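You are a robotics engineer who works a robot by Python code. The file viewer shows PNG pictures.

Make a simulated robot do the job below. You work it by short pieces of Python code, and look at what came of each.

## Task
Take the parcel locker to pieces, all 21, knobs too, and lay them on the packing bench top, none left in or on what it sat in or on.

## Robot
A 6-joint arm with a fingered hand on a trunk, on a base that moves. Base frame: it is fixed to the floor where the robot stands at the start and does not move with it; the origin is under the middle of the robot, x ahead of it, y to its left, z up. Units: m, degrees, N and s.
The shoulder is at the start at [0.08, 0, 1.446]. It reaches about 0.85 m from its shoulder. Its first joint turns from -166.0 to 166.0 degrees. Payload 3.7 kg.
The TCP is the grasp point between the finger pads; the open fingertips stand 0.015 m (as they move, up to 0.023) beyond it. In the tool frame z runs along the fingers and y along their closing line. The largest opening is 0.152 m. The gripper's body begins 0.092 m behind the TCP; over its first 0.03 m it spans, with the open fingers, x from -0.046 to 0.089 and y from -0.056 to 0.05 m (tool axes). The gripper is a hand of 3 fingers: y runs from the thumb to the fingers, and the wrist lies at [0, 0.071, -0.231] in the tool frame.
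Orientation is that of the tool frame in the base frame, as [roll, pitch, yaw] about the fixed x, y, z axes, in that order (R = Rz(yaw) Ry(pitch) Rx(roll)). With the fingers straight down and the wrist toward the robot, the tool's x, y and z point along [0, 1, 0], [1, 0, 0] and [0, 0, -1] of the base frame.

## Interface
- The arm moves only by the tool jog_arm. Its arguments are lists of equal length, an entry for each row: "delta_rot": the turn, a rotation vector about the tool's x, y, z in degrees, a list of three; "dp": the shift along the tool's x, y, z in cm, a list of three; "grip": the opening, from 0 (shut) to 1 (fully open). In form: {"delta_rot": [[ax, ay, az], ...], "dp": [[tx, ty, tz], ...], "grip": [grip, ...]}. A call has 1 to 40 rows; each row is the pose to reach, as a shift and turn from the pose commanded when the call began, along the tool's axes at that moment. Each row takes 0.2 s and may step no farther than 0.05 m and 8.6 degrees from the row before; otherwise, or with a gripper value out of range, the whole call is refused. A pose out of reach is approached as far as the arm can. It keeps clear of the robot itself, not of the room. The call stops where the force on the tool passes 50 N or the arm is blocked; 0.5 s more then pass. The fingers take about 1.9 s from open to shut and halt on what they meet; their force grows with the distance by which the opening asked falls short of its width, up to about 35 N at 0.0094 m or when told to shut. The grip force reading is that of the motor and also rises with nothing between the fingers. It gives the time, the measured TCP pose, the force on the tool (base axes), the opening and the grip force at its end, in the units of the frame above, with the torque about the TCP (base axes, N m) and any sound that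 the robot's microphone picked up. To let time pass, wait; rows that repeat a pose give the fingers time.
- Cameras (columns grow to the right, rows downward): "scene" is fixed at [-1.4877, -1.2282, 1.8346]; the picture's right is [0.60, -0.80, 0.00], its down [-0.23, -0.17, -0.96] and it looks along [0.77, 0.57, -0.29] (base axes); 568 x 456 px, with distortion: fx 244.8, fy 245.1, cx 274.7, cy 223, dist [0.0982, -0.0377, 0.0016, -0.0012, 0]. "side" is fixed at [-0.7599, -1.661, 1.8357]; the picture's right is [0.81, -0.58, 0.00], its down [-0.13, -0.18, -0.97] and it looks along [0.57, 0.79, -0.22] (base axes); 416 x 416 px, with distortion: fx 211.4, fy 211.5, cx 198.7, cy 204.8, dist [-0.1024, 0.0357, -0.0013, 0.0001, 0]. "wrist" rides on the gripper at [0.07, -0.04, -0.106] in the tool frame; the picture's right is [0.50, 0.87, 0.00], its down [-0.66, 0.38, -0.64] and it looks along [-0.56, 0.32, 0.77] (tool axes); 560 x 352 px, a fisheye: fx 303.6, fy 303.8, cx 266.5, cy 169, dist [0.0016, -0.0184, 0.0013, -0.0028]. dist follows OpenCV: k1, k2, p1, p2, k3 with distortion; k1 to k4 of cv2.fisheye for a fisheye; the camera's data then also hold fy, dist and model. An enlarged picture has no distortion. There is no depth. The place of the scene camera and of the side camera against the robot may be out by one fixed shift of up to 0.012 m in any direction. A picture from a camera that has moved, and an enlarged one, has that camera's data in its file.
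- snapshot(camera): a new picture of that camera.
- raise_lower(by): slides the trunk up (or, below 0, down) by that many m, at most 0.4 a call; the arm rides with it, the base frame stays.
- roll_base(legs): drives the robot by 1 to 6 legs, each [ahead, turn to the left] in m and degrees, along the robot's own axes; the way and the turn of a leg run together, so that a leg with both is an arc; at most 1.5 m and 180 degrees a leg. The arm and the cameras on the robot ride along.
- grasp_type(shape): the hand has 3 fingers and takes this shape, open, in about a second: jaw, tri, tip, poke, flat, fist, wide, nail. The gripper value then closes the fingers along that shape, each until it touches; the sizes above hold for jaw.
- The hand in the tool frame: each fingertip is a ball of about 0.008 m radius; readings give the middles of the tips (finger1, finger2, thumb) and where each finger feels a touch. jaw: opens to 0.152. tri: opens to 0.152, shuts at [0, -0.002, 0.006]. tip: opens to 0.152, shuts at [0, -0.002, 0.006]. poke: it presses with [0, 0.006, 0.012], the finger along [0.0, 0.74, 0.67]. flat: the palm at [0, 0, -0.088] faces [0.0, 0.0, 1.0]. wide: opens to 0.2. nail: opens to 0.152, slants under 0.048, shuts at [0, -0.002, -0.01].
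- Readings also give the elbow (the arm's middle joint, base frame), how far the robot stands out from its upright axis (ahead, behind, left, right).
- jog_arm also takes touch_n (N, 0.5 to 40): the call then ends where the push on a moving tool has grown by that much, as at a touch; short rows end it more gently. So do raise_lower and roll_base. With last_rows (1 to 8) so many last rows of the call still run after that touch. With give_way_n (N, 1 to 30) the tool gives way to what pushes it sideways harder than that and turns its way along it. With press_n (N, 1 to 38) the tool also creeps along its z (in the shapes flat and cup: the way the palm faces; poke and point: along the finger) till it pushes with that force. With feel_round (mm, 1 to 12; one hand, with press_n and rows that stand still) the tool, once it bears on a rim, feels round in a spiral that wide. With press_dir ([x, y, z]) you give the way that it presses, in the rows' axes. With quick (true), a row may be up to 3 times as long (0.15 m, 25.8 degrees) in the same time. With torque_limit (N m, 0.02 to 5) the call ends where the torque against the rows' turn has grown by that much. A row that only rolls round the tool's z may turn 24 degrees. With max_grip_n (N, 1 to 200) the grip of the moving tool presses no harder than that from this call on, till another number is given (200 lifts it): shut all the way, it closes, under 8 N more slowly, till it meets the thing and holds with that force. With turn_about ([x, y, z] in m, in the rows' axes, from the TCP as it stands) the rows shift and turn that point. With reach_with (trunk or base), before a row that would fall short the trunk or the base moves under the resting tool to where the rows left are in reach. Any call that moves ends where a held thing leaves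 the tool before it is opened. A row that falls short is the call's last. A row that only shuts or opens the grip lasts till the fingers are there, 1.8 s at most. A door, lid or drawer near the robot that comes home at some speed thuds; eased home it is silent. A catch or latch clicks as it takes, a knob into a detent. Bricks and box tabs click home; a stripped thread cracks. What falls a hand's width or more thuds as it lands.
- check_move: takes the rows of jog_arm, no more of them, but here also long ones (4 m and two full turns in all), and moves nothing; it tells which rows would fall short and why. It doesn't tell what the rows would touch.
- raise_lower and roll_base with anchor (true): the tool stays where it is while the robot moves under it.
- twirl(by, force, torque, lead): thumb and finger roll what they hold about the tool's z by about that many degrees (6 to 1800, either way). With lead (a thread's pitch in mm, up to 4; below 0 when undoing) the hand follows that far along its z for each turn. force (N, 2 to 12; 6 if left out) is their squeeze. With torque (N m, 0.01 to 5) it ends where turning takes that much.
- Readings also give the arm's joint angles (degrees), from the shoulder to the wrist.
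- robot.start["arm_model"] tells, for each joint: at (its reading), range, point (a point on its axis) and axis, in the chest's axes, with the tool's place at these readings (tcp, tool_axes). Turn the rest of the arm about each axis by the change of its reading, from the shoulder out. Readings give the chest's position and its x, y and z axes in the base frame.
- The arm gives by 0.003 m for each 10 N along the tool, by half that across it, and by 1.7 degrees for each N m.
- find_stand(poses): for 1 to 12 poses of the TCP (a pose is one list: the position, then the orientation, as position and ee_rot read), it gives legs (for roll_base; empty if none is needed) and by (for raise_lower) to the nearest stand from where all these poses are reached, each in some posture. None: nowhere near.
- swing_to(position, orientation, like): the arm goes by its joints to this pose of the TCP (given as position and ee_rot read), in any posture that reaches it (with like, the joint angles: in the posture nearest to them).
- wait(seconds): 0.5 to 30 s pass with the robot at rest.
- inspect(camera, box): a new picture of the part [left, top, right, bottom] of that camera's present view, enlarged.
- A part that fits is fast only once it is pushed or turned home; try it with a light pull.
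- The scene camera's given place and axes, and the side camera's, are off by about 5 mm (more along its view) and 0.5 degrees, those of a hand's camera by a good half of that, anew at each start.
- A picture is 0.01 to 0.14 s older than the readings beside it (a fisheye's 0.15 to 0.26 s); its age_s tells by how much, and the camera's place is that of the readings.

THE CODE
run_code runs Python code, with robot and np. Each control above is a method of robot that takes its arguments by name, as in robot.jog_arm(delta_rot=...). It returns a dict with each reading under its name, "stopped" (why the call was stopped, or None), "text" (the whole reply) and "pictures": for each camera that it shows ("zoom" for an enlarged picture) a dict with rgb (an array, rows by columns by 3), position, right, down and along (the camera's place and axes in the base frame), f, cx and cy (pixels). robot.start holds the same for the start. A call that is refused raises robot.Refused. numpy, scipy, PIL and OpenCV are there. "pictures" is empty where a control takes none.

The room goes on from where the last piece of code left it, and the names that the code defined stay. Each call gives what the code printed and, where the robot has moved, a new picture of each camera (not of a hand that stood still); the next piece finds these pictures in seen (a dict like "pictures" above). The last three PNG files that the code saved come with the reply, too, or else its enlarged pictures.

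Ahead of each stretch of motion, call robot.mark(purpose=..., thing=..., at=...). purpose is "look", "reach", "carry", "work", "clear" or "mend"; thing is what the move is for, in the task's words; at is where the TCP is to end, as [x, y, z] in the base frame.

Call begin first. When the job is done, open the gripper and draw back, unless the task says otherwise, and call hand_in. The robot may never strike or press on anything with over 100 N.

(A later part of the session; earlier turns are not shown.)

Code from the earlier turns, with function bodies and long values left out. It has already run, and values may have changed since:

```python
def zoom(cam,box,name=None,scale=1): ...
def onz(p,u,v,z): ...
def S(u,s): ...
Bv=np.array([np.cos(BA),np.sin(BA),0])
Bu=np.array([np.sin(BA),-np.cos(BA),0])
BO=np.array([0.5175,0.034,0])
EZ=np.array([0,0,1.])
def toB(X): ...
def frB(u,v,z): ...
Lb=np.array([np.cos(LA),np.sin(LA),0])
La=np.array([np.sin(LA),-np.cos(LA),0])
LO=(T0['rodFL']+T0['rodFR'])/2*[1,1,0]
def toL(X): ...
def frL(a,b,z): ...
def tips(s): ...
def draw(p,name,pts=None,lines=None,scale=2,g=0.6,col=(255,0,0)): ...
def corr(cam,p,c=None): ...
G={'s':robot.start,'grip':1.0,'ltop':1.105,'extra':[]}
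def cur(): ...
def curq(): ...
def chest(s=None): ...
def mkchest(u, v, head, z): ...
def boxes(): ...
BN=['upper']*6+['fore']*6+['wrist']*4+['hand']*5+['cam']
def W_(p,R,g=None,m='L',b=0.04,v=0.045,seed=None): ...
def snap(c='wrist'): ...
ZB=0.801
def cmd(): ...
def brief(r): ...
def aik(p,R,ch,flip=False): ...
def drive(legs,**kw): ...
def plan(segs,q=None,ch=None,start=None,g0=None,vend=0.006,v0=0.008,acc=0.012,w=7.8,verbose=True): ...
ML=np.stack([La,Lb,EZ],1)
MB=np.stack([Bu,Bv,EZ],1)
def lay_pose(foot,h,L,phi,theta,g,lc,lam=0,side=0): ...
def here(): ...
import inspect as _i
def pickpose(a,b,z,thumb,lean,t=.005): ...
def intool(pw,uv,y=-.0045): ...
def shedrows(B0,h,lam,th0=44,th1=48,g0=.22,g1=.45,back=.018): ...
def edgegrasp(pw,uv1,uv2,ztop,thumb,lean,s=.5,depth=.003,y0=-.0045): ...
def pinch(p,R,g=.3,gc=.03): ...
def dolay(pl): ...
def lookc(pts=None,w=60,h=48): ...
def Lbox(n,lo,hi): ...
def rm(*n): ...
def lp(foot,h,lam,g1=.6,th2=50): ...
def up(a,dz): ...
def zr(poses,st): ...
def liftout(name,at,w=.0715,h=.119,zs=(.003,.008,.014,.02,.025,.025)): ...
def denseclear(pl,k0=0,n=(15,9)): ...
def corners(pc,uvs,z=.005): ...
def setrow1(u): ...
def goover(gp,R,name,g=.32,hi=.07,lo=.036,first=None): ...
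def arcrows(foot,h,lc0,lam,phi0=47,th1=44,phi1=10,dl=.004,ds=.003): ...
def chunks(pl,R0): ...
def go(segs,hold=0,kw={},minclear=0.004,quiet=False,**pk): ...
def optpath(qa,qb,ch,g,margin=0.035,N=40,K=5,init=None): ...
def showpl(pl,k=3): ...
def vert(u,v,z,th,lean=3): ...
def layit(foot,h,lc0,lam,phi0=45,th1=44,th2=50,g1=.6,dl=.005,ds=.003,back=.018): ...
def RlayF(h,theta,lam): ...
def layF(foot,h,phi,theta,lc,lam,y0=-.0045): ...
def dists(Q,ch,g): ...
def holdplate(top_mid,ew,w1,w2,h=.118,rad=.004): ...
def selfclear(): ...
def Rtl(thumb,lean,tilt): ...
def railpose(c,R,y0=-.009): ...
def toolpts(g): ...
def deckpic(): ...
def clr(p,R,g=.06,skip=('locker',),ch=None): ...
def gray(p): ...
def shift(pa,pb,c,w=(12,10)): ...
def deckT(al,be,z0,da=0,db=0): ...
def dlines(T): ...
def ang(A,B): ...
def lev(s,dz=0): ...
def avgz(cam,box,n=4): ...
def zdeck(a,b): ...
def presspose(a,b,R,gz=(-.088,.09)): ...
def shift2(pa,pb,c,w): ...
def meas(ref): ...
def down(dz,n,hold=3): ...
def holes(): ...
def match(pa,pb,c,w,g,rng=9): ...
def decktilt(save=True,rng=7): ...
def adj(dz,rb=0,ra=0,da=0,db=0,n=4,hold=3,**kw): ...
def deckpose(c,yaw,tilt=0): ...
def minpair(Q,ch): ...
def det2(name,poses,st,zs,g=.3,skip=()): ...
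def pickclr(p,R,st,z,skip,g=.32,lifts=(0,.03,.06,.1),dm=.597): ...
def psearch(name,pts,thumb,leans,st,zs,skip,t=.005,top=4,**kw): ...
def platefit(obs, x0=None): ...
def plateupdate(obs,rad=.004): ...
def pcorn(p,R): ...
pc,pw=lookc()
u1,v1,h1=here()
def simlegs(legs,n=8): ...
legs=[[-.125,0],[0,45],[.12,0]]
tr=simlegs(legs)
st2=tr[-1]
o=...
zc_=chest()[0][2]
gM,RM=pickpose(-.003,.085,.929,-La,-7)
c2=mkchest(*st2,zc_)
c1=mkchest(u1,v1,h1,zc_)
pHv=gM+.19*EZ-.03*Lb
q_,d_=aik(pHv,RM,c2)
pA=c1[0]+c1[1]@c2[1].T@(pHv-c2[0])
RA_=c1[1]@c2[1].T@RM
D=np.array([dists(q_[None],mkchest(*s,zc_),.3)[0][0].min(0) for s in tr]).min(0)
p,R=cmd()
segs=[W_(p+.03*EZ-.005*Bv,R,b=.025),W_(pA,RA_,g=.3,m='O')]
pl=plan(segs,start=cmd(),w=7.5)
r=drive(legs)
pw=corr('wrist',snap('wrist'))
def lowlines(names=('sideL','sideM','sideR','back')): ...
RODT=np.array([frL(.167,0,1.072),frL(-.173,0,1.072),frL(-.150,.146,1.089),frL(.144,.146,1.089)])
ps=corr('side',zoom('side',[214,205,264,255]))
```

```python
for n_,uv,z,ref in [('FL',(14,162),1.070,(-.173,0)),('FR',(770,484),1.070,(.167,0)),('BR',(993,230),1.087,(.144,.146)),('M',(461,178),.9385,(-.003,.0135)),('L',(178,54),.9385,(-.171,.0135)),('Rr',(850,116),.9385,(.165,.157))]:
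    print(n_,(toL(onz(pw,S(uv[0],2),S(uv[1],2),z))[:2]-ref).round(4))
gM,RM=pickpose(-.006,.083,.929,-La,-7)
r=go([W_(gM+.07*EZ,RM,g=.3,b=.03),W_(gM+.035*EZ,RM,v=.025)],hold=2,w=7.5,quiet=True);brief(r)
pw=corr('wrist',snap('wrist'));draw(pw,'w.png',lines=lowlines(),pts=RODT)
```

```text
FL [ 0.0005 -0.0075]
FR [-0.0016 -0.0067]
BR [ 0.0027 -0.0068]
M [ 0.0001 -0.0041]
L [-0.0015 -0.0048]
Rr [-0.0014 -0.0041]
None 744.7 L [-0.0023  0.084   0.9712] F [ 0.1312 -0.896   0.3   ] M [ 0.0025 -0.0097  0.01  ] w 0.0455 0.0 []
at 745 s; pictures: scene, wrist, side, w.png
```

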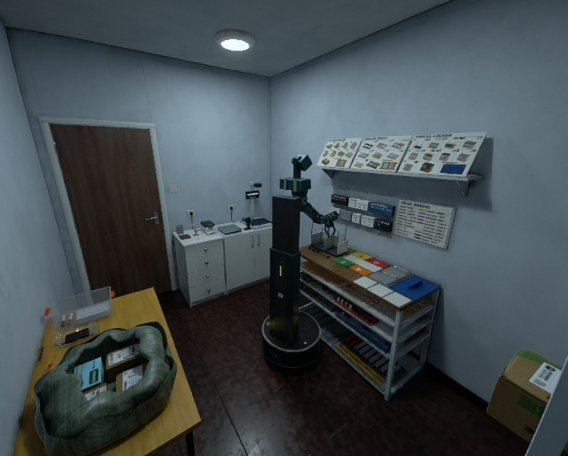

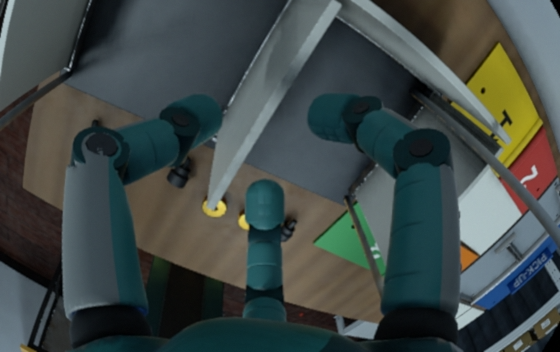

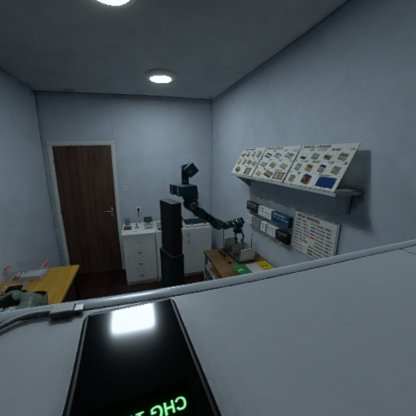

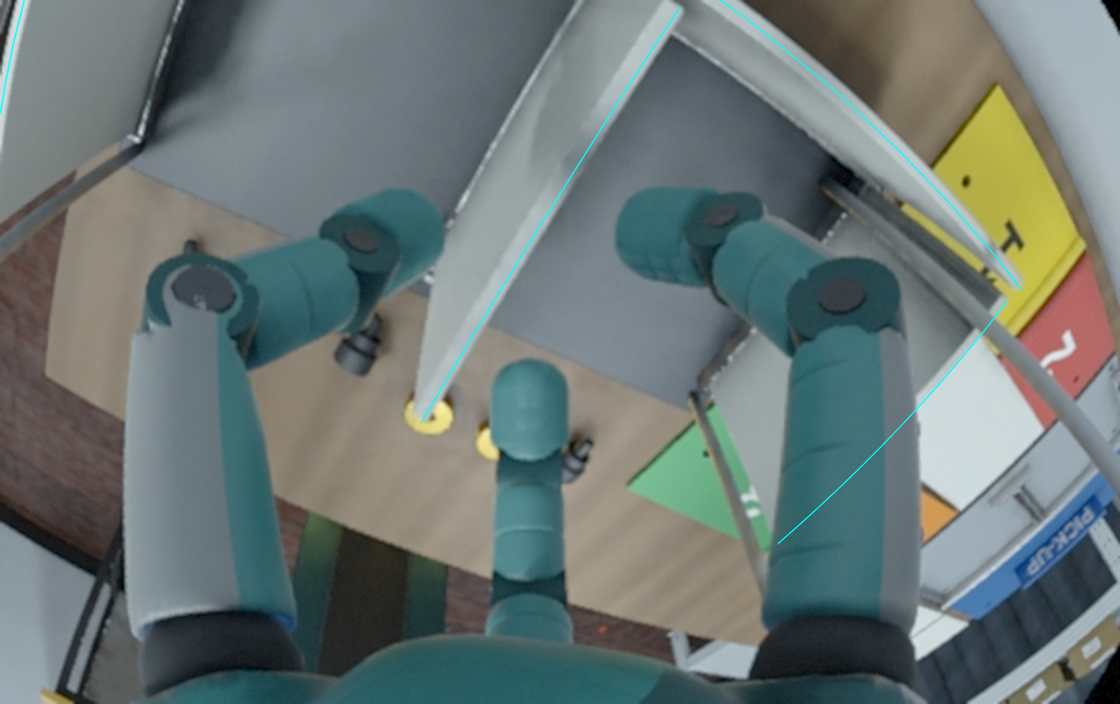

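```python
gM,RM=edgegrasp(pw,(422,419),(673,4),.9383,-La,-7,s=.5,depth=.0065)
print(aik(gM,RM,chest()))
r=pinch(gM,RM,gc=0.0)
foot=frB(.765,.0765,ZB);lam=-7;lc0=.110
pT,RT=lay_pose(foot,Bu,.12,45,45,.079,lc0,lam)
rm('sideM');r=liftout('lower middle panel (divider) of the parcel locker',pT)
pw=corr('wrist',snap('wrist'));P_,R_=cur();draw(pw,'w.png',pts=P_+G['held'][0]@R_.T)
G['upright']=.3;p,R=cmd()
sg=W_(pT+.018*EZ-.003*Bu,RT,m='O',v=.036);sg['mg']=.04
segs=[W_(p+.012*EZ-.012*Lb,R,b=.01),sg]
pl=plan(segs,start=cmd(),w=7.5);showpl(pl,2);print(denseclear(pl,3))
```

```text
ends [-0.0031  0.0148  0.9383] [-0.0046  0.1569  0.9383] len 0.14210960323646019 yaw off 0.6161422120534895
(array([ 10.7556,  48.3089,  35.2529,  40.6435, -77.4109,  84.014 ]), np.float64(0.5963220692208513))
None 746.9 L [0.0006 0.0869 0.9328] F [ 0.4538  0.6357 -0.8   ] M [ 0.0198 -0.0362  0.02  ] w 0.0455 0.0 []
None 749.1 L [0.0008 0.087  0.9324] F [ 0.509   0.0299 -0.7   ] M [-0.0067 -0.0534  0.    ] w 0.0073 34.7 []
[[0.005, 0.0027, 0.0047], [-0.0044, 0.0036, 0.0041], [-0.0001, -0.0128, 0.004]] [None, None, [-0.0003, -0.0085, 0.0052]]
None 750.6 L [0.0005 0.0854 0.9577] F [ 0.2902  0.076  -0.9   ] M [-0.0143 -0.0244  0.01  ] w 0.0073 34.9 []
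[[0.005, 0.0027, 0.0047], [-0.0044, 0.0036, 0.0041], [-0.0001, -0.0128, 0.004]] [None, None, [0.0001, -0.0081, 0.0057]]
{'n': 29, 'err': 0.0, 'margin': array([107.,  74.,  46., 124.,   5.,  28.]), 'clear': (0.075, 'cam/wallbox', 12), 'free': (0.014, 'held/row2', 28), 'minq5': 85, 'qend': array([ 57.,   8.,  95.,  -1., -96.,  48.])}
0 [0.205 0.315 0.961] z [-0.01  0.12 -0.99] thumb [-1.  -0.1  0. ] [ 11.  45.  48.  40. -85.  90.] tilt 0
2 [0.221 0.303 0.992] z [-0.01  0.11 -0.99] thumb [-1.   -0.04  0.  ] [ 12.  41.  62.  39. -92.  99.] tilt 1
4 [0.263 0.289 1.041] z [ 0.02  0.09 -1.  ] thumb [-0.99  0.14 -0.01] [  16.   39.   79.   38. -100.  113.] tilt 2
6 [0.301 0.284 1.075] z [ 0.05  0.08 -1.  ] thumb [-0.94  0.34 -0.02] [  19.   38.   88.   35. -103.  124.] tilt 2
8 [0.334 0.289 1.1  ] z [ 0.06  0.08 -1.  ] thumb [-0.85  0.53 -0.01] [  22.   39.   92.   32. -103.  133.] tilt 2
10 [0.369 0.304 1.12 ] z [ 0.07  0.09 -0.99] thumb [-0.73  0.69  0.01] [  25.   42.   92.   27. -100.  139.] tilt 1
12 [0.42  0.323 1.136] z [ 0.09  0.11 -0.99] thumb [-0.57  0.82  0.04] [ 29.  44.  90.  23. -96. 144.] tilt 2
14 [0.485 0.31  1.124] z [ 0.11  0.1  -0.99] thumb [-0.58  0.81  0.02] [ 37.  44.  88.  27. -97. 137.] tilt 2
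16 [0.527 0.265 1.092] z [ 0.11  0.08 -0.99] thumb [-0.73  0.69 -0.03] [  44.   39.   90.   35. -105.  123.] tilt 2
18 [0.564 0.22  1.052] z [ 0.19  0.07 -0.98] thumb [-0.81  0.57 -0.11] [  49.   33.   93.   35. -110.  109.] tilt 7
20 [0.599 0.181 1.009] z [ 0.34  0.06 -0.94] thumb [-0.83  0.48 -0.27] [  51.   26.   96.   26. -109.   95.] tilt 17
22 [0.629 0.148 0.975] z [ 0.49  0.06 -0.87] thumb [-0.81  0.38 -0.43] [  52.   20.   98.   17. -106.   81.] tilt 27
24 [0.656 0.118 0.947] z [ 0.61  0.08 -0.79] thumb [-0.78  0.25 -0.58] [  54.   14.   98.    9. -102.   68.] tilt 36
26 [0.677 0.09  0.919] z [ 0.68  0.1  -0.73] thumb [-0.73  0.09 -0.67] [ 56.  10.  96.   2. -98.  55.] tilt 43
28 [0.684 0.076 0.905] z [ 0.7   0.12 -0.7 ] thumb [-0.71  0.   -0.71] [ 57.   8.  95.  -1. -96.  48.] tilt 45
[('bench', 0.022), ('rodFR', 0.038), ('rodR', 0.037), ('row1', 0.021), ('deck', 0.022), ('sideR', 0.04), ('back', 0.033), ('row2', 0.017)]
at 751 s; pictures: scene, wrist, side, w.png
```

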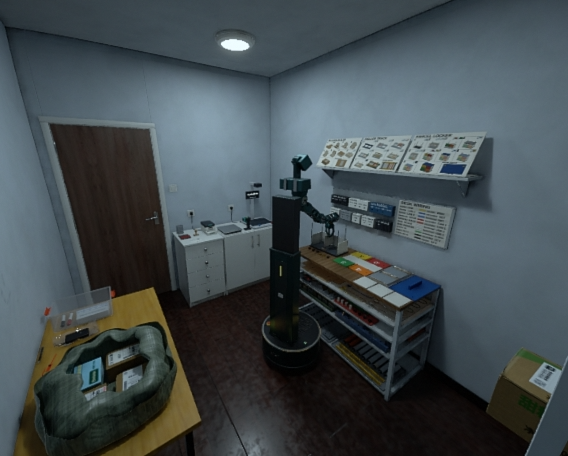

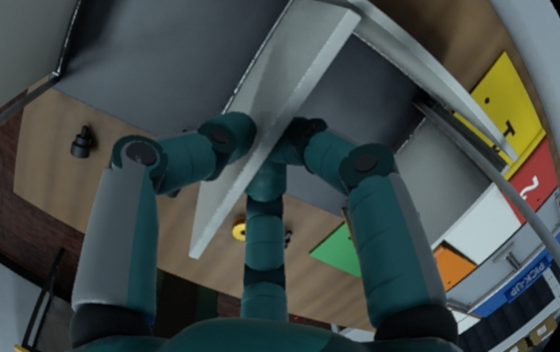

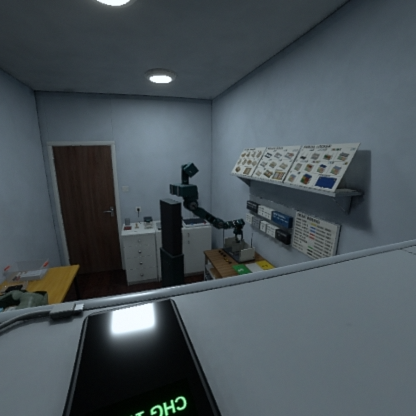

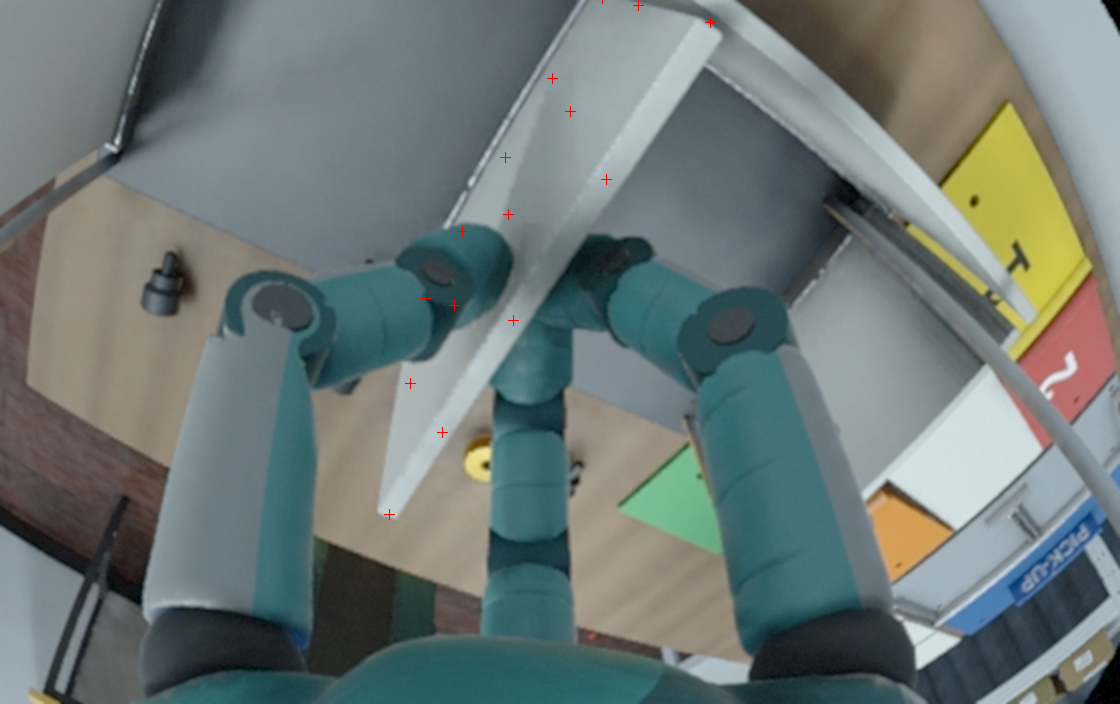

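```python
print(G['upright'],G['grip'],chest())
r=go(segs,quiet=True,w=7.5,hold=1);brief(r);print(r.get('touch'))
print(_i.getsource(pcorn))
pz,pw=lookc(pcorn())
```

```text
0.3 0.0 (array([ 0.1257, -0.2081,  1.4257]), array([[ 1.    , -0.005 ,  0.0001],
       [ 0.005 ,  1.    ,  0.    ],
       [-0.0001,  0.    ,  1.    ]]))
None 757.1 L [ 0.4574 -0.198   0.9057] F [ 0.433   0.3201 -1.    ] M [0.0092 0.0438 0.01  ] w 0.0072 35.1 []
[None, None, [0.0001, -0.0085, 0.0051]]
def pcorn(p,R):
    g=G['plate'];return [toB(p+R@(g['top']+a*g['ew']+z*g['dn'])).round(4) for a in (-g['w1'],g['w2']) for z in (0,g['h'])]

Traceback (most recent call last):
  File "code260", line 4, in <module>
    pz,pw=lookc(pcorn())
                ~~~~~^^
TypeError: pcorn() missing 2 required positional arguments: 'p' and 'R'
at 757 s; pictures: scene, wrist, side
```

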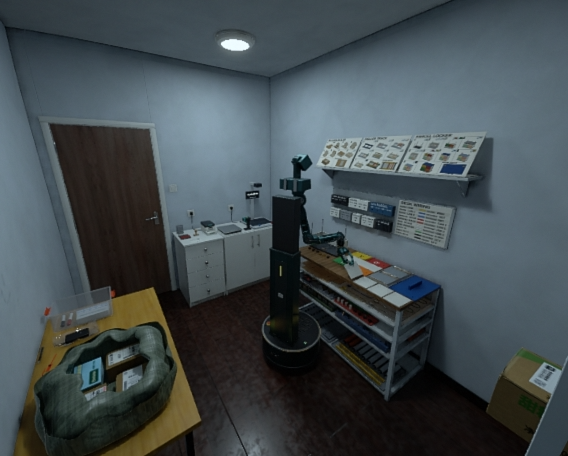

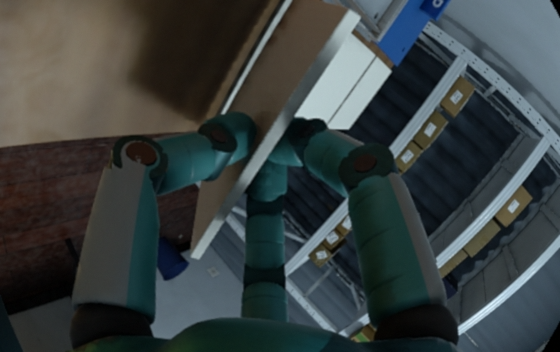

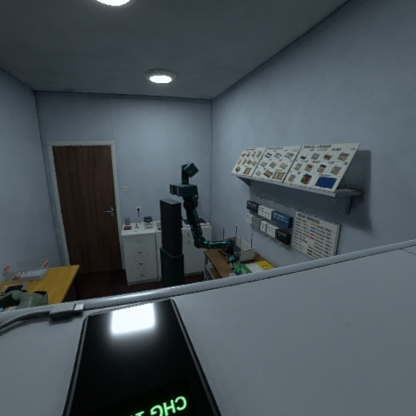

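```python
pc=pcorn(*cur());print(pc)
pz,pw=lookc([frB(*c) for c in pc])
```

```text
[array([0.6765, 0.004 , 0.9073]), array([0.761 , 0.0039, 0.8235]), array([0.6768, 0.147 , 0.9074]), array([0.7612, 0.1469, 0.8236])]
at 757 s; pictures: b.png, w.png
```

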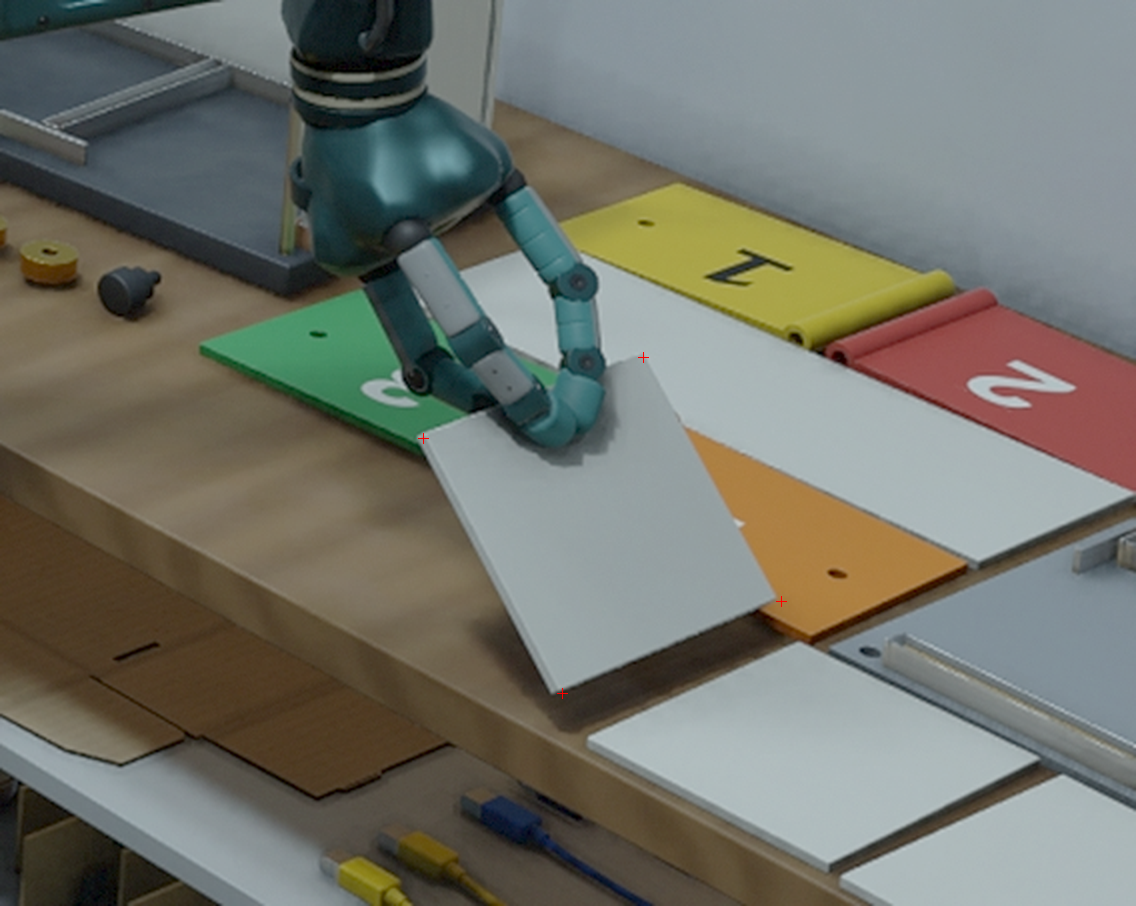

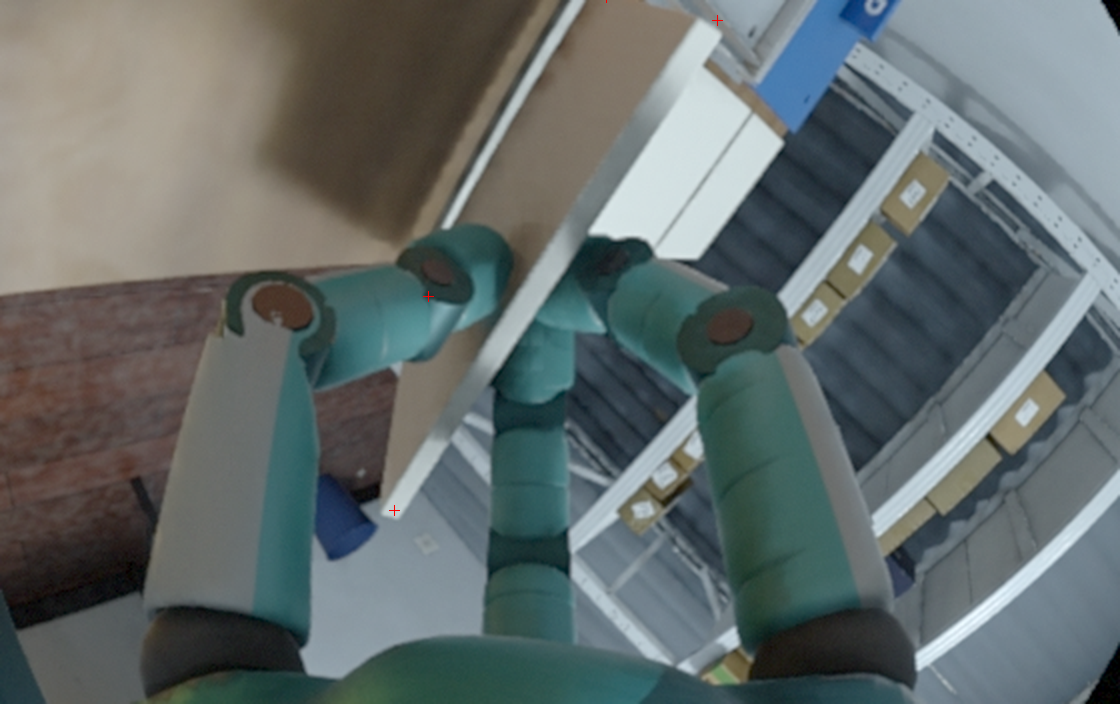

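```python
r=dolay(layit(foot,Bu,lc0,lam,phi0=45,th1=44,th2=50,g1=.6,dl=.005,ds=.003))
pc=corr('scene',zoom('scene',[322,248,392,304]));draw(pc,'b.png')
pw=corr('wrist',snap('wrist'));draw(pw,'w.png')
```

```text
None 761.1 L [ 0.4391 -0.1973  0.854 ] F [ 0.3824  0.5136 -1.1   ] M [-0.0076  0.029  -0.01  ] w 0.0913 0.0 []
None [0.6297 0.0761 0.8147]
at 761 s; pictures: scene, wrist, side, b.png, w.png
```

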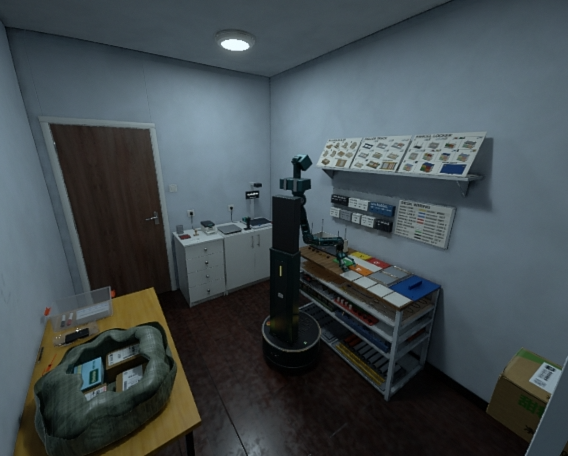

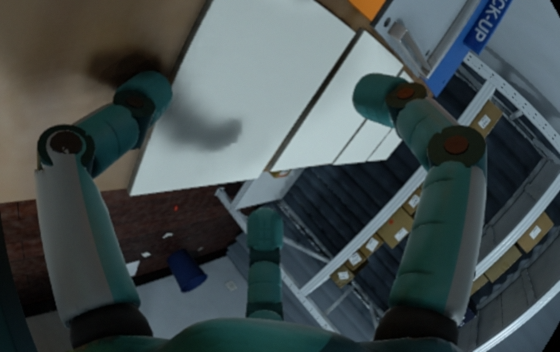

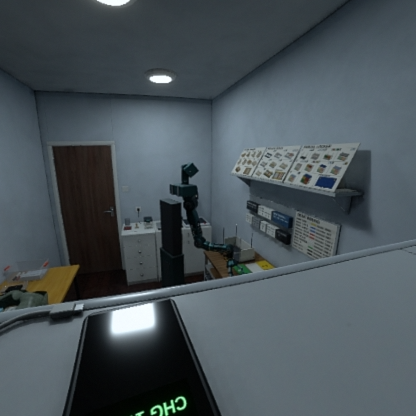

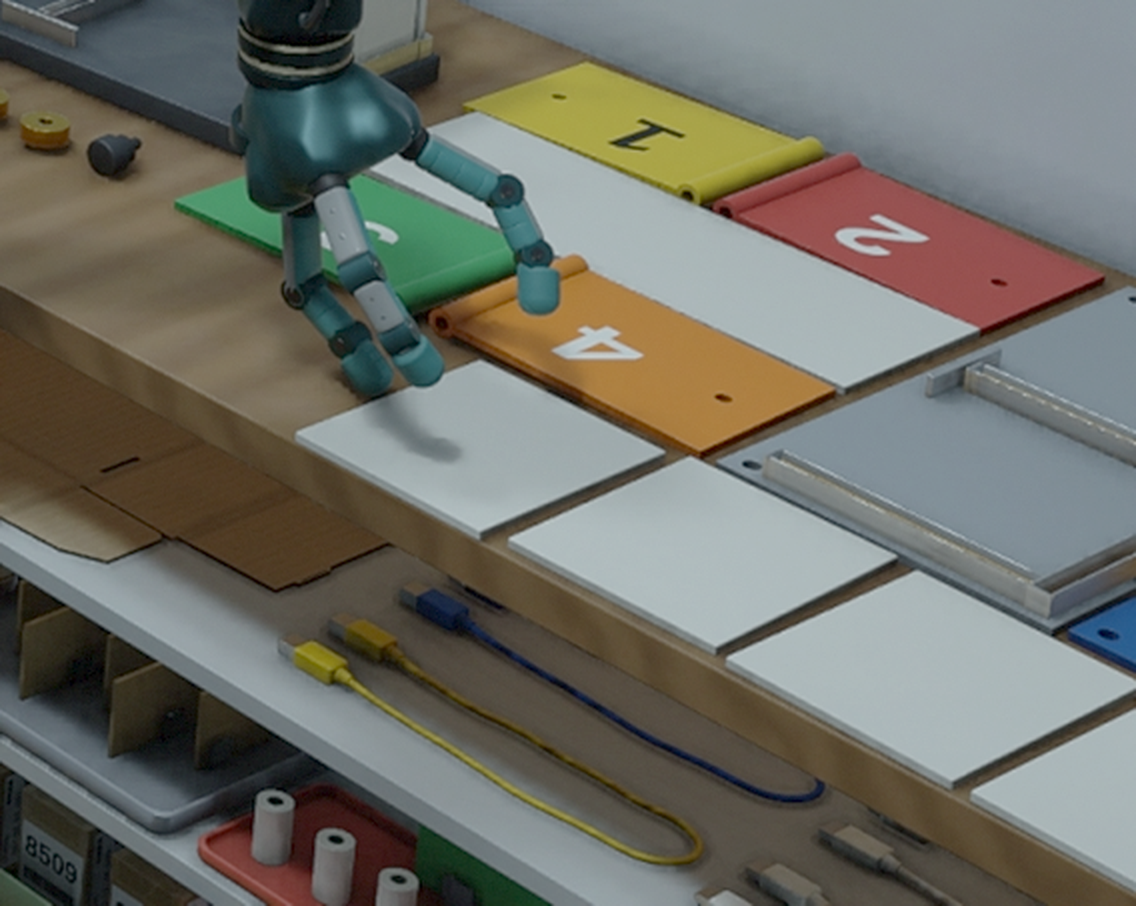

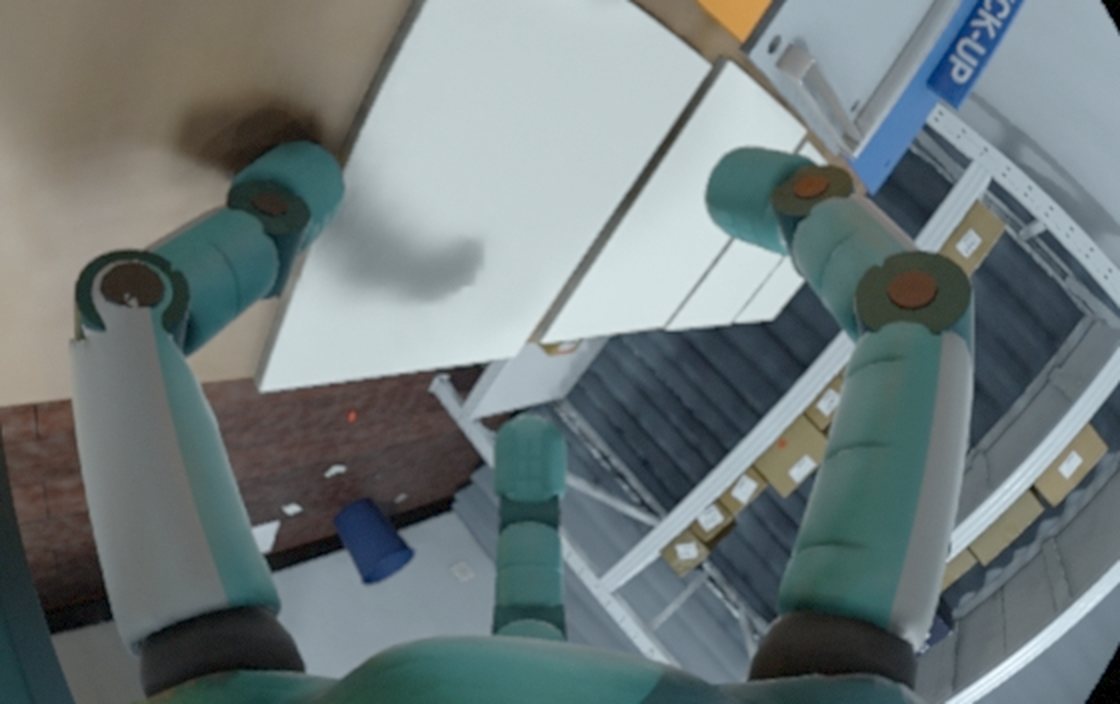

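```python
corners(pc,[(296,432),(480,359),(665,452),(480,532),(509,540),(690,457),(897,556),(717,648)])
corners(pw,[(259,386),(530,345),(710,66),(543,341),(724,60)])
print('bench edge');corners(pw,[(0,405),(70,399),(225,380),(250,378)],z=0)
print('door');corners(pw,[(697,0),(744,41)],z=.005)
corners(pc,[(704,451),(835,390),(175,205)],z=.005)
print([ (e[0],np.round(e[3],3),np.round(e[4],3)) for e in G['extra']])
```

```text
[0.6396 0.0038] [0.6391 0.1462] [0.759  0.1451] [0.7597 0.0032] [0.7727 0.009 ] [0.7694 0.1514] [0.8877 0.1542] [0.8918 0.0117] 
[0.6382 0.005 ] [0.7617 0.0096] [0.7555 0.1446] [0.7695 0.0112] [0.7616 0.1499] 
bench edge
[0.5602 0.0035] [0.5811 0.0029] [0.6291 0.0037] [0.6376 0.0033] 
door
[0.7252 0.159 ] [0.7661 0.1607] 
[0.7694 0.1626] [0.7662 0.2744] [0.4144 0.1489] 
[('smalls', array([0.08 , 0.137, 0.801]), array([0.37 , 0.19 , 0.823])), ('roof', array([0.972, 0.16 , 0.801]), array([1.162, 0.525, 0.807])), ('sign', array([1.058, 0.26 , 0.801]), array([1.074, 0.425, 0.841])), ('rodFR', array([ 0.166, -0.004,  0.8  ]), array([0.174, 0.004, 1.072])), ('rodFL', array([-0.174, -0.004,  0.8  ]), array([-0.166,  0.004,  1.072])), ('rodL', array([-0.152,  0.142,  0.8  ]), array([-0.144,  0.151,  1.09 ])), ('rodR', array([0.143, 0.142, 0.8  ]), array([0.151, 0.15 , 1.09 ])), ('row1', array([0.77 , 0.   , 0.801]), array([1.15 , 0.152, 0.806])), ('row34', array([0.405, 0.283, 0.801]), array([0.77 , 0.525, 0.807])), ('barrels', array([0.565, 0.4  , 0.801]), array([0.615, 0.525, 0.818])), ('deck', array([0.778, 0.16 , 0.801]), array([0.969, 0.525, 0.82 ])), ('sideR', array([0.162, 0.014, 0.82 ]), array([0.168, 0.157, 0.939])), ('sideL', array([-0.174,  0.014,  0.82 ]), array([-0.168,  0.157,  0.939])), ('back', array([-0.175,  0.162,  0.82 ]), array([0.169, 0.168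, 0.939])), ('row2', array([0.4  , 0.154, 0.801]), array([0.77 , 0.277, 0.809])), ('barrels2', array([0.562, 0.154, 0.801]), array([0.612, 0.277, 0.818]))]
at 761 s; pictures: none, as the robot has not moved
```

```python
setrow1(.637);bn=[b[0] for b in boxes()]+['column']
print(here())
st=here()[:3] if len(here())>=3 else here()
for lean in (-4,-2,0,2):
  for b in (.069,.073,.077,.081):
    gp,R=pickpose(.165,b,.929,La,lean)
    print(lean,b,[ (cz,pickclr(gp,R,st,cz,['sideR','locker'] if 'locker' in bn else ['sideR'],g=.24)) for cz in (1.34,1.36,1.38)])
print(bn)
```

```text
(np.float64(0.3915833198212194), np.float64(-0.3049237271963908), np.float64(20.034928472743815))
-4 0.069 [(1.34, ((0.012, 'cam/rodFR'), 2, 0.587, array([ -44., -113., -108.]))), (1.36, ((0.012, 'cam/rodFR'), 4, 0.594, array([ -43., -111., -106.]))), (1.38, None)]
-4 0.073 [(1.34, ((0.011, 'knuckle/rodR'), 3, 0.591, array([ -44., -112., -107.]))), (1.36, None), (1.38, None)]
-4 0.077 [(1.34, ((0.007, 'knuckle/rodR'), 4, 0.595, array([ -43., -111., -106.]))), (1.36, None), (1.38, None)]
-4 0.081 [(1.34, None), (1.36, None), (1.38, None)]
-2 0.069 [(1.34, ((0.012, 'cam/rodFR'), 2, 0.579, array([ -44., -113., -108.]))), (1.36, ((0.012, 'cam/rodFR'), 4, 0.586, array([ -43., -111., -106.]))), (1.38, ((0.012, 'cam/rodFR'), 6, 0.593, array([ -43., -109., -104.])))]
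-2 0.073 [(1.34, ((0.012, 'cam/rodFR'), 3, 0.583, array([ -44., -112., -107.]))), (1.36, ((0.012, 'cam/rodFR'), 5, 0.589, array([ -43., -110., -105.]))), (1.38, ((0.012, 'cam/rodFR'), 7, 0.596, array([ -42., -108., -103.])))]
-2 0.077 [(1.34, ((0.009, 'knuckle/rodR'), 4, 0.587, array([ -44., -111., -106.]))), (1.36, ((0.009, 'knuckle/rodR'), 6, 0.593, array([ -43., -109., -104.]))), (1.38, None)]
-2 0.081 [(1.34, ((0.005, 'knuckle/rodR'), 5, 0.591, array([ -43., -110., -105.]))), (1.36, ((0.005, 'knuckle/rodR'), 7, 0.597, array([ -43., -108., -103.]))), (1.38, None)]
0 0.069 [(1.34, ((0.009, 'camarm/rodFR'), 2, 0.571, array([ -44., -113., -108.]))), (1.36, ((0.009, 'camarm/rodFR'), 4, 0.578, array([ -43., -111., -106.]))), (1.38, ((0.009, 'camarm/rodFR'), 6, 0.585, array([ -43., -109., -104.])))]
0 0.073 [(1.34, ((0.012, 'cam/rodFR'), 3, 0.575, array([ -44., -112., -107.]))), (1.36, ((0.012, 'cam/rodFR'), 5, 0.582, array([ -43., -110., -105.]))), (1.38, ((0.012, 'cam/rodFR'), 7, 0.589, array([ -42., -108., -103.])))]
0 0.077 [(1.34, ((0.01, 'knuckle/rodR'), 3, 0.579, array([ -44., -112., -107.]))), (1.36, ((0.01, 'knuckle/rodR'), 6, 0.585, array([ -43., -109., -104.]))), (1.38, ((0.01, 'knuckle/rodR'), 8, 0.592, array([ -42., -107., -102.])))]
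0 0.081 [(1.34, ((0.006, 'knuckle/rodR'), 4, 0.583, array([ -43., -111., -106.]))), (1.36, ((0.006, 'knuckle/rodR'), 6, 0.589, array([ -43., -109., -104.]))), (1.38, ((0.006, 'knuckle/rodR'), 9, 0.596, array([ -42., -106., -101.])))]
2 0.069 [(1.34, ((0.005, 'camarm/rodFR'), 2, 0.564, array([ -44., -113., -108.]))), (1.36, ((0.005, 'camarm/rodFR'), 4, 0.57, array([ -44., -111., -106.]))), (1.38, ((0.005, 'camarm/rodFR'), 6, 0.577, array([ -43., -109., -104.])))]
2 0.073 [(1.34, ((0.009, 'camarm/rodFR'), 3, 0.567, array([ -44., -112., -107.]))), (1.36, ((0.009, 'camarm/rodFR'), 5, 0.574, array([ -43., -110., -105.]))), (1.38, ((0.009, 'camarm/rodFR'), 7, 0.581, array([ -43., -108., -103.])))]
2 0.077 [(1.34, ((0.012, 'cam/rodFR'), 3, 0.571, array([ -44., -112., -107.]))), (1.36, ((0.012, 'cam/rodFR'), 6, 0.578, array([ -43., -109., -104.]))), (1.38, ((0.012, 'cam/rodFR'), 8, 0.585, array([ -42., -107., -102.])))]
2 0.081 [(1.34, ((0.008, 'knuckle/rodR'), 4, 0.575, array([ -44., -111., -106.]))), (1.36, ((0.008, 'knuckle/rodR'), 6, 0.581, array([ -43., -109., -104.]))), (1.38, ((0.008, 'knuckle/rodR'), 9, 0.588, array([ -42., -106., -102.])))]
['bench', 'wall', 'wallbox', 'shelf', 'bracket', 'locker', 'smalls', 'roof', 'sign', 'rodFR', 'rodFL', 'rodL', 'rodR', 'row34', 'barrels', 'deck', 'sideR', 'sideL', 'back', 'row2', 'barrels2', 'row1', 'column']
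at 761 s; pictures: none, as the robot has not moved
```

```python
for lean in (3,4,5,6,7,8,10,12):
  o=[]
  for b in (.075,.078,.081,.084,.087,.09,.093):
    gp,R=pickpose(.165,b,.929,La,lean)
    x=pickclr(gp,R,st,1.4257,['sideR','locker'],g=.24,lifts=(0,.015,.03,.045,.06,.08,.1,.13),dm=.61)
    if x: o.append((x[0],b,x[1],x[2]))
  o.sort(key=lambda x:-x[0][0]);print(lean,o[:3])
```

```text
3 [((0.011, 'camarm/rodFR'), 0.078, 10, 0.6), ((0.009, 'knuckle/rodR'), 0.081, 10, 0.603), ((0.008, 'camarm/rodFR'), 0.075, 9, 0.598)]
4 [((0.009, 'camarm/rodFR'), 0.078, 10, 0.597), ((0.009, 'knuckle/rodR'), 0.081, 10, 0.599), ((0.007, 'camarm/rodFR'), 0.075, 9, 0.594)]
5 [((0.01, 'camarm/rodFR'), 0.081, 10, 0.596), ((0.008, 'camarm/rodFR'), 0.078, 10, 0.593), ((0.008, 'knuckle/rodR'), 0.084, 11, 0.598)]
6 [((0.008, 'camarm/rodFR'), 0.081, 11, 0.592), ((0.008, 'knuckle/rodR'), 0.084, 11, 0.595), ((0.006, 'camarm/rodFR'), 0.078, 10, 0.59)]
7 [((0.009, 'knuckle/rodR'), 0.084, 11, 0.591), ((0.007, 'camarm/rodFR'), 0.081, 11, 0.589), ((0.006, 'knuckle/rodR'), 0.087, 12, 0.594)]
8 [((0.008, 'camarm/rodFR'), 0.084, 11, 0.588), ((0.007, 'knuckle/rodR'), 0.087, 12, 0.591), ((0.005, 'camarm/rodFR'), 0.081, 11, 0.585)]
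10 [((0.007, 'camarm/rodFR'), 0.087, 12, 0.584), ((0.006, 'knuckle/rodR'), 0.09, 13, 0.587), ((0.004, 'camarm/rodFR'), 0.084, 12, 0.581)]
12 [((0.006, 'camarm/rodFR'), 0.09, 13, 0.58), ((0.005, 'knuckle/rodR'), 0.093, 14, 0.583), ((0.004, 'camarm/rodFR'), 0.087, 13, 0.578)]
at 761 s; pictures: none, as the robot has not moved
```

```python
print(RODT if 'RODT' in globals() else None,[toL(x) for x in RODT])
for nm,(a,b,zt) in dict(rodFR=(.167,-.001,1.072),rodFL=(-.173,-.001,1.072),rodL=(-.150,.145,1.089),rodR=(.144,.145,1.089)).items():
    rm(nm);G['extra'].append((nm,LO,ML,[a-.004,b-.005,.8],[a+.004,b+.005,zt]))
bn=[b[0] for b in boxes()]+['column']
for g_ in (.2,.24):
 for lean in (0,1,2,3,4,5,6):
  o=[]
  for b in (.069,.071,.073,.075,.077,.079,.081,.084):
    gp,R=pickpose(.165,b,.929,La,lean)
    x=pickclr(gp,R,st,1.4257,['sideR','locker'],g=g_,lifts=(0,.015,.03,.045,.06,.08,.1,.13),dm=.61)
    if x: o.append((x[0],b,x[1],x[2]))
  o.sort(key=lambda x:-x[0][0]);print(g_,lean,o[:2])
pz=corr('scene',zoom('scene',[305,210,360,254]));draw(pz,'b.png',lines=lowlines(['sideR','back']) if 0 else None,pts=RODT)
```

```text
[[ 0.6506 -0.3823  1.072 ]
 [ 0.7367 -0.0534  1.072 ]
 [ 0.8722 -0.1126  1.089 ]
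 [ 0.7977 -0.3971  1.089 ]] [array([ 0.167, -0.   ,  1.072]), array([-0.173, -0.   ,  1.072]), array([-0.15 ,  0.146,  1.089]), array([0.144, 0.146, 1.089])]
0.2 0 [((0.012, 'camarm/rodFR'), 0.071, 9, 0.605), ((0.012, 'knuckle/rodR'), 0.073, 9, 0.607)]
0.2 1 [((0.012, 'camarm/rodFR'), 0.073, 9, 0.603), ((0.011, 'knuckle/rodR'), 0.075, 9, 0.605)]
0.2 2 [((0.012, 'camarm/rodFR'), 0.075, 9, 0.601), ((0.01, 'camarm/rodFR'), 0.073, 9, 0.599)]
0.2 3 [((0.011, 'knuckle/rodR'), 0.077, 10, 0.599), ((0.01, 'camarm/rodFR'), 0.075, 9, 0.598)]
0.2 4 [((0.01, 'camarm/rodFR'), 0.077, 10, 0.596), ((0.01, 'knuckle/rodR'), 0.079, 10, 0.598)]
0.2 5 [((0.01, 'camarm/rodFR'), 0.079, 10, 0.594), ((0.009, 'camarm/rodFR'), 0.077, 10, 0.592)]
0.2 6 [((0.009, 'camarm/rodFR'), 0.079, 10, 0.59), ((0.009, 'knuckle/rodR'), 0.081, 11, 0.592)]
0.24 0 [((0.012, 'camarm/rodFR'), 0.071, 9, 0.605), ((0.011, 'knuckle/rodR'), 0.073, 9, 0.607)]
0.24 1 [((0.012, 'camarm/rodFR'), 0.073, 9, 0.603), ((0.01, 'camarm/rodFR'), 0.071, 9, 0.601)]
0.24 2 [((0.011, 'knuckle/rodR'), 0.075, 9, 0.601), ((0.01, 'camarm/rodFR'), 0.073, 9, 0.599)]
0.24 3 [((0.01, 'camarm/rodFR'), 0.075, 9, 0.598), ((0.01, 'knuckle/rodR'), 0.077, 10, 0.599)]
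0.24 4 [((0.01, 'camarm/rodFR'), 0.077, 10, 0.596), ((0.009, 'camarm/rodFR'), 0.075, 9, 0.594)]
0.24 5 [((0.009, 'camarm/rodFR'), 0.077, 10, 0.592), ((0.009, 'knuckle/rodR'), 0.079, 10, 0.594)]
0.24 6 [((0.009, 'camarm/rodFR'), 0.079, 10, 0.59), ((0.008, 'knuckle/rodR'), 0.081, 11, 0.592)]
at 761 s; pictures: b.png
```

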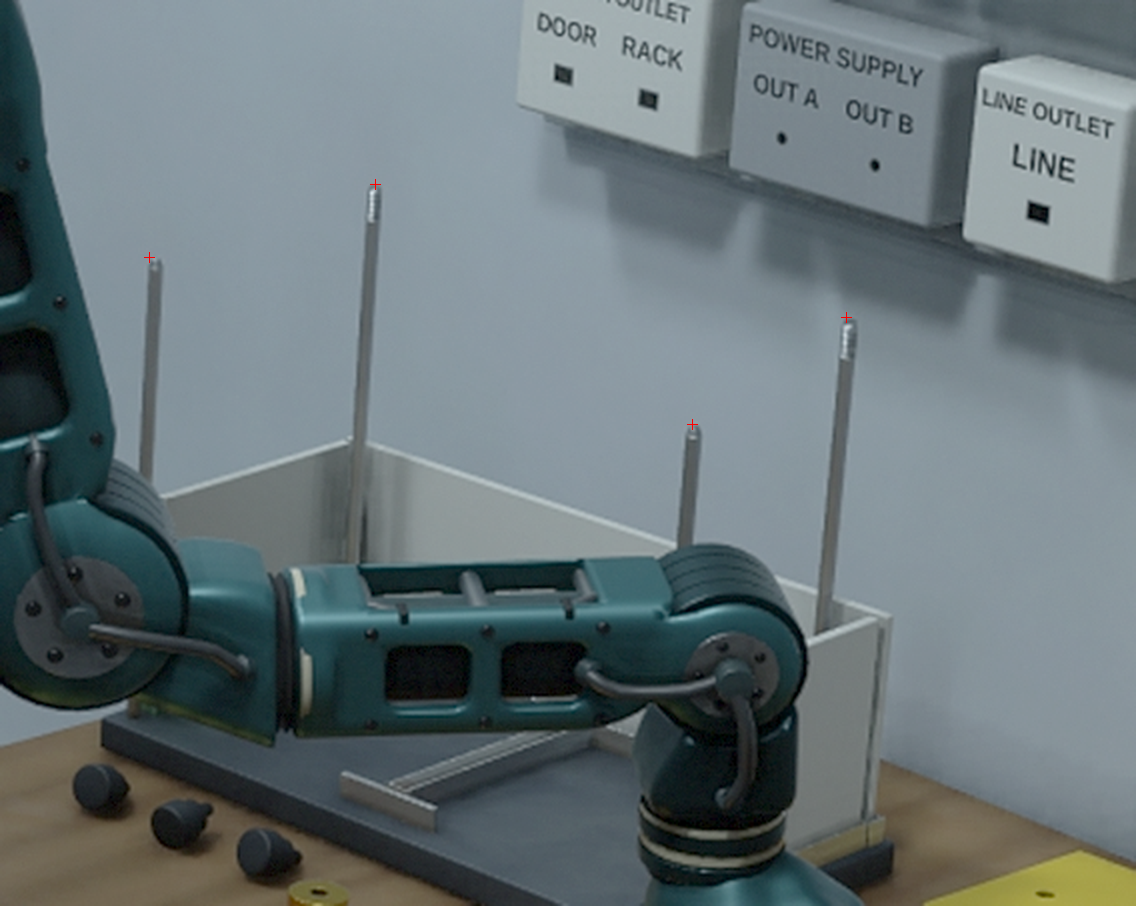

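```python
gp,R=pickpose(.165,.076,.929,La,3)
G['upright']=0
for hi in (.17,.14,.11,.08):
    segs,pl=goover(gp,R,'',g=.24,hi=hi,lo=.045,first=.035*EZ-.005*Bu)
    print(hi,denseclear(pl,3))
```

```text
{'n': 32, 'err': 0.0, 'margin': array([107.,  73.,  46., 121.,   5.,  68.]), 'clear': (0.019, 'cam/rodFR', 31), 'free': (0.015, 'tip/rodR', 25), 'minq5': 92, 'qend': array([ 13.,  47.,  48., -40., -93., -90.])}
0.17 [('bench', 0.013), ('locker', 0.029), ('row34', 0.036), ('sideR', -0.003), ('back', -0.002), ('row2', 0.005), ('barrels2', 0.027), ('row1', 0.011), ('rodFR', 0.001), ('rodR', 0.018)]
{'n': 31, 'err': 0.0, 'margin': array([107.,  74.,  46., 122.,   5.,  72.]), 'clear': (0.019, 'cam/rodFR', 30), 'free': (0.003, 'tip/rodR', 25), 'minq5': 92, 'qend': array([ 13.,  47.,  48., -40., -93., -90.])}
0.14 [('bench', 0.013), ('locker', 0.029), ('row34', 0.033), ('sideR', -0.003), ('back', -0.002), ('row2', 0.005), ('barrels2', 0.031), ('row1', 0.011), ('rodFR', 0.001), ('rodR', 0.018)]
{'n': 30, 'err': 0.0, 'margin': array([107.,  74.,  46., 123.,   5.,  76.]), 'clear': (0.019, 'cam/rodFR', 29), 'free': (-0.005, 'knuckle/rodR', 25), 'minq5': 92, 'qend': array([ 13.,  47.,  48., -40., -93., -90.])}
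0.11 [('bench', 0.012), ('locker', 0.029), ('row34', 0.029), ('sideR', -0.003), ('back', -0.002), ('row2', 0.004), ('barrels2', 0.035), ('row1', 0.011), ('rodFR', 0.001), ('rodR', 0.018)]
{'n': 29, 'err': 0.0, 'margin': array([107.,  74.,  46., 124.,   5.,  79.]), 'clear': (0.019, 'cam/rodFR', 28), 'free': (-0.007, 'knuckle/rodR', 25), 'minq5': 92, 'qend': array([ 13.,  47.,  48., -40., -93., -90.])}
0.08 [('bench', 0.004), ('locker', 0.029), ('row34', 0.016), ('sideR', -0.003), ('back', -0.002), ('row2', -0.004), ('barrels2', 0.016), ('row1', 0.003), ('rodFR', 0.001), ('rodR', 0.018)]
at 761 s; pictures: none, as the robot has not moved
```

```python
def rowclear(pl,ch=None,k0=0,top=4):
    ch=ch or chest();Q=G['QR'];bn_=[b[0] for b in boxes()]+['column'];pn_=BN+['tip']*3+['knuckle']*3+['held']*200;best={}
    for i in range(k0,len(Q)-1):
        for t in (0,.5,1):
            D=dists((Q[i]*(1-t)+Q[i+1]*t)[None],ch,max(pl[i][2],pl[i+1][2]))[0][0]
            for k in range(D.shape[1]):
                j=D[:,k].argmin();best[bn_[k]]=min(best.get(bn_[k],(9,)),(round(float(D[j,k]),3),pn_[j],i))
    return sorted([(v,k) for k,v in best.items()])[:top]
p0,R0=cmd()
for hi in (.17,.14,.11,.08):
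    segs=[W_(p0+.035*EZ-.005*Bu,R0,g=.45,b=.025),W_(gp+hi*EZ,R,g=.24,m='O',b=.03),W_(gp+.045*EZ,R,v=.025)]
    pl=plan(segs,start=cmd(),w=7.5,verbose=False);print(hi,G['info']['n'],G['info']['margin'],rowclear(pl,k0=2))
    if hi==.14: showpl(pl)
```

```text
0.17 32 [107.  73.  46. 120.   5.  69.] [((0.011, 'knuckle', 27), 'rodR'), ((0.018, 'held', 30), 'rodFR'), ((0.027, 'tip', 30), 'sideR'), ((0.05, 'tip', 2), 'row1')]
0.14 31 [107.  74.  46. 122.   5.  72.] [((0.011, 'knuckle', 26), 'rodR'), ((0.018, 'held', 29), 'rodFR'), ((0.027, 'tip', 29), 'sideR'), ((0.051, 'tip', 2), 'row1')]
0 [0.665 0.076 0.867] z [ 0.64  0.12 -0.76] thumb [-0.77 -0.   -0.64] [ 57.   8.  88.   3. -92.  49.] 
3 [0.652 0.111 0.904] z [ 0.62  0.22 -0.75] thumb [-0.71 -0.24 -0.66] [  52.   11.   92.   -0. -102.   38.] 
6 [0.632 0.159 0.925] z [ 0.57  0.36 -0.74] thumb [-0.52 -0.54 -0.66] [  47.   15.   90.   -7. -106.   21.] 
9 [0.612 0.205 0.947] z [ 0.48  0.48 -0.74] thumb [-0.22 -0.74 -0.63] [  42.   19.   88.  -15. -108.    2.] 
12 [0.588 0.248 0.976] z [ 0.36  0.54 -0.76] thumb [ 0.11 -0.84 -0.54] [  38.   25.   85.  -23. -110.  -18.] 
15 [0.555 0.287 1.008] z [ 0.24  0.54 -0.81] thumb [ 0.44 -0.8  -0.4 ] [  33.   31.   82.  -31. -110.  -38.] 
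18 [0.517 0.317 1.044] z [ 0.14  0.48 -0.86] thumb [ 0.73 -0.64 -0.24] [  28.   38.   79.  -37. -109.  -59.] 
21 [0.471 0.334 1.083] z [ 0.05  0.34 -0.94] thumb [ 0.91 -0.4  -0.1 ] [  24.   46.   73.  -41. -110.  -80.] 
24 [0.404 0.331 1.086] z [-0.01  0.15 -0.99] thumb [ 1.   -0.09 -0.02] [  17.   50.   66.  -42. -109.  -95.] 
27 [0.366 0.323 1.039] z [-0.    0.05 -1.  ] thumb [1.   0.09 0.  ] [  13.   48.   59.  -41. -102.  -98.] 
30 [0.366 0.323 0.98 ] z [-0.    0.05 -1.  ] thumb [1.   0.09 0.  ] [ 13.  47.  48. -40. -93. -90.] 
0.11 30 [107.  74.  46. 123.   5.  75.] [((0.007, 'knuckle', 24), 'rodR'), ((0.018, 'held', 28), 'rodFR'), ((0.027, 'tip', 28), 'sideR'), ((0.052, 'tip', 2), 'row1')]
0.08 29 [107.  74.  46. 124.   5.  79.] [((0.007, 'knuckle', 24), 'rodR'), ((0.018, 'held', 27), 'rodFR'), ((0.027, 'tip', 27), 'sideR'), ((0.049, 'tip', 2), 'row1')]
at 761 s; pictures: none, as the robot has not moved
```

```python
segs=[W_(p0+.035*EZ-.005*Bu,R0,g=.45,b=.025),W_(gp+.15*EZ,R,g=.24,m='O',b=.03),W_(gp+.04*EZ,R,v=.02)]
robot.mark(purpose='reach',thing='lower right side panel',at=[float(x) for x in gp])
r=go(segs,hold=2,w=7.5,quiet=True);brief(r);print(chest()[0],curq().round())
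pw=corr('wrist',snap('wrist'));draw(pw,'w.png',lines=lowlines(['sideR','back']),pts=RODT)
pz=corr('scene',zoom('scene',[315,216,365,256]));draw(pz,'b.png',pts=RODT)
```

```text
None 768.1 L [0.1612 0.0753 0.9735] F [0.5551 0.2487 0.7   ] M [ 0.0122 -0.0071  0.02  ] w 0.0372 0.1 []
[ 0.1256 -0.208   1.4257] [ 13.  47.  47. -40. -92. -89.]
at 768 s; pictures: scene, wrist, side, w.png, b.png
```

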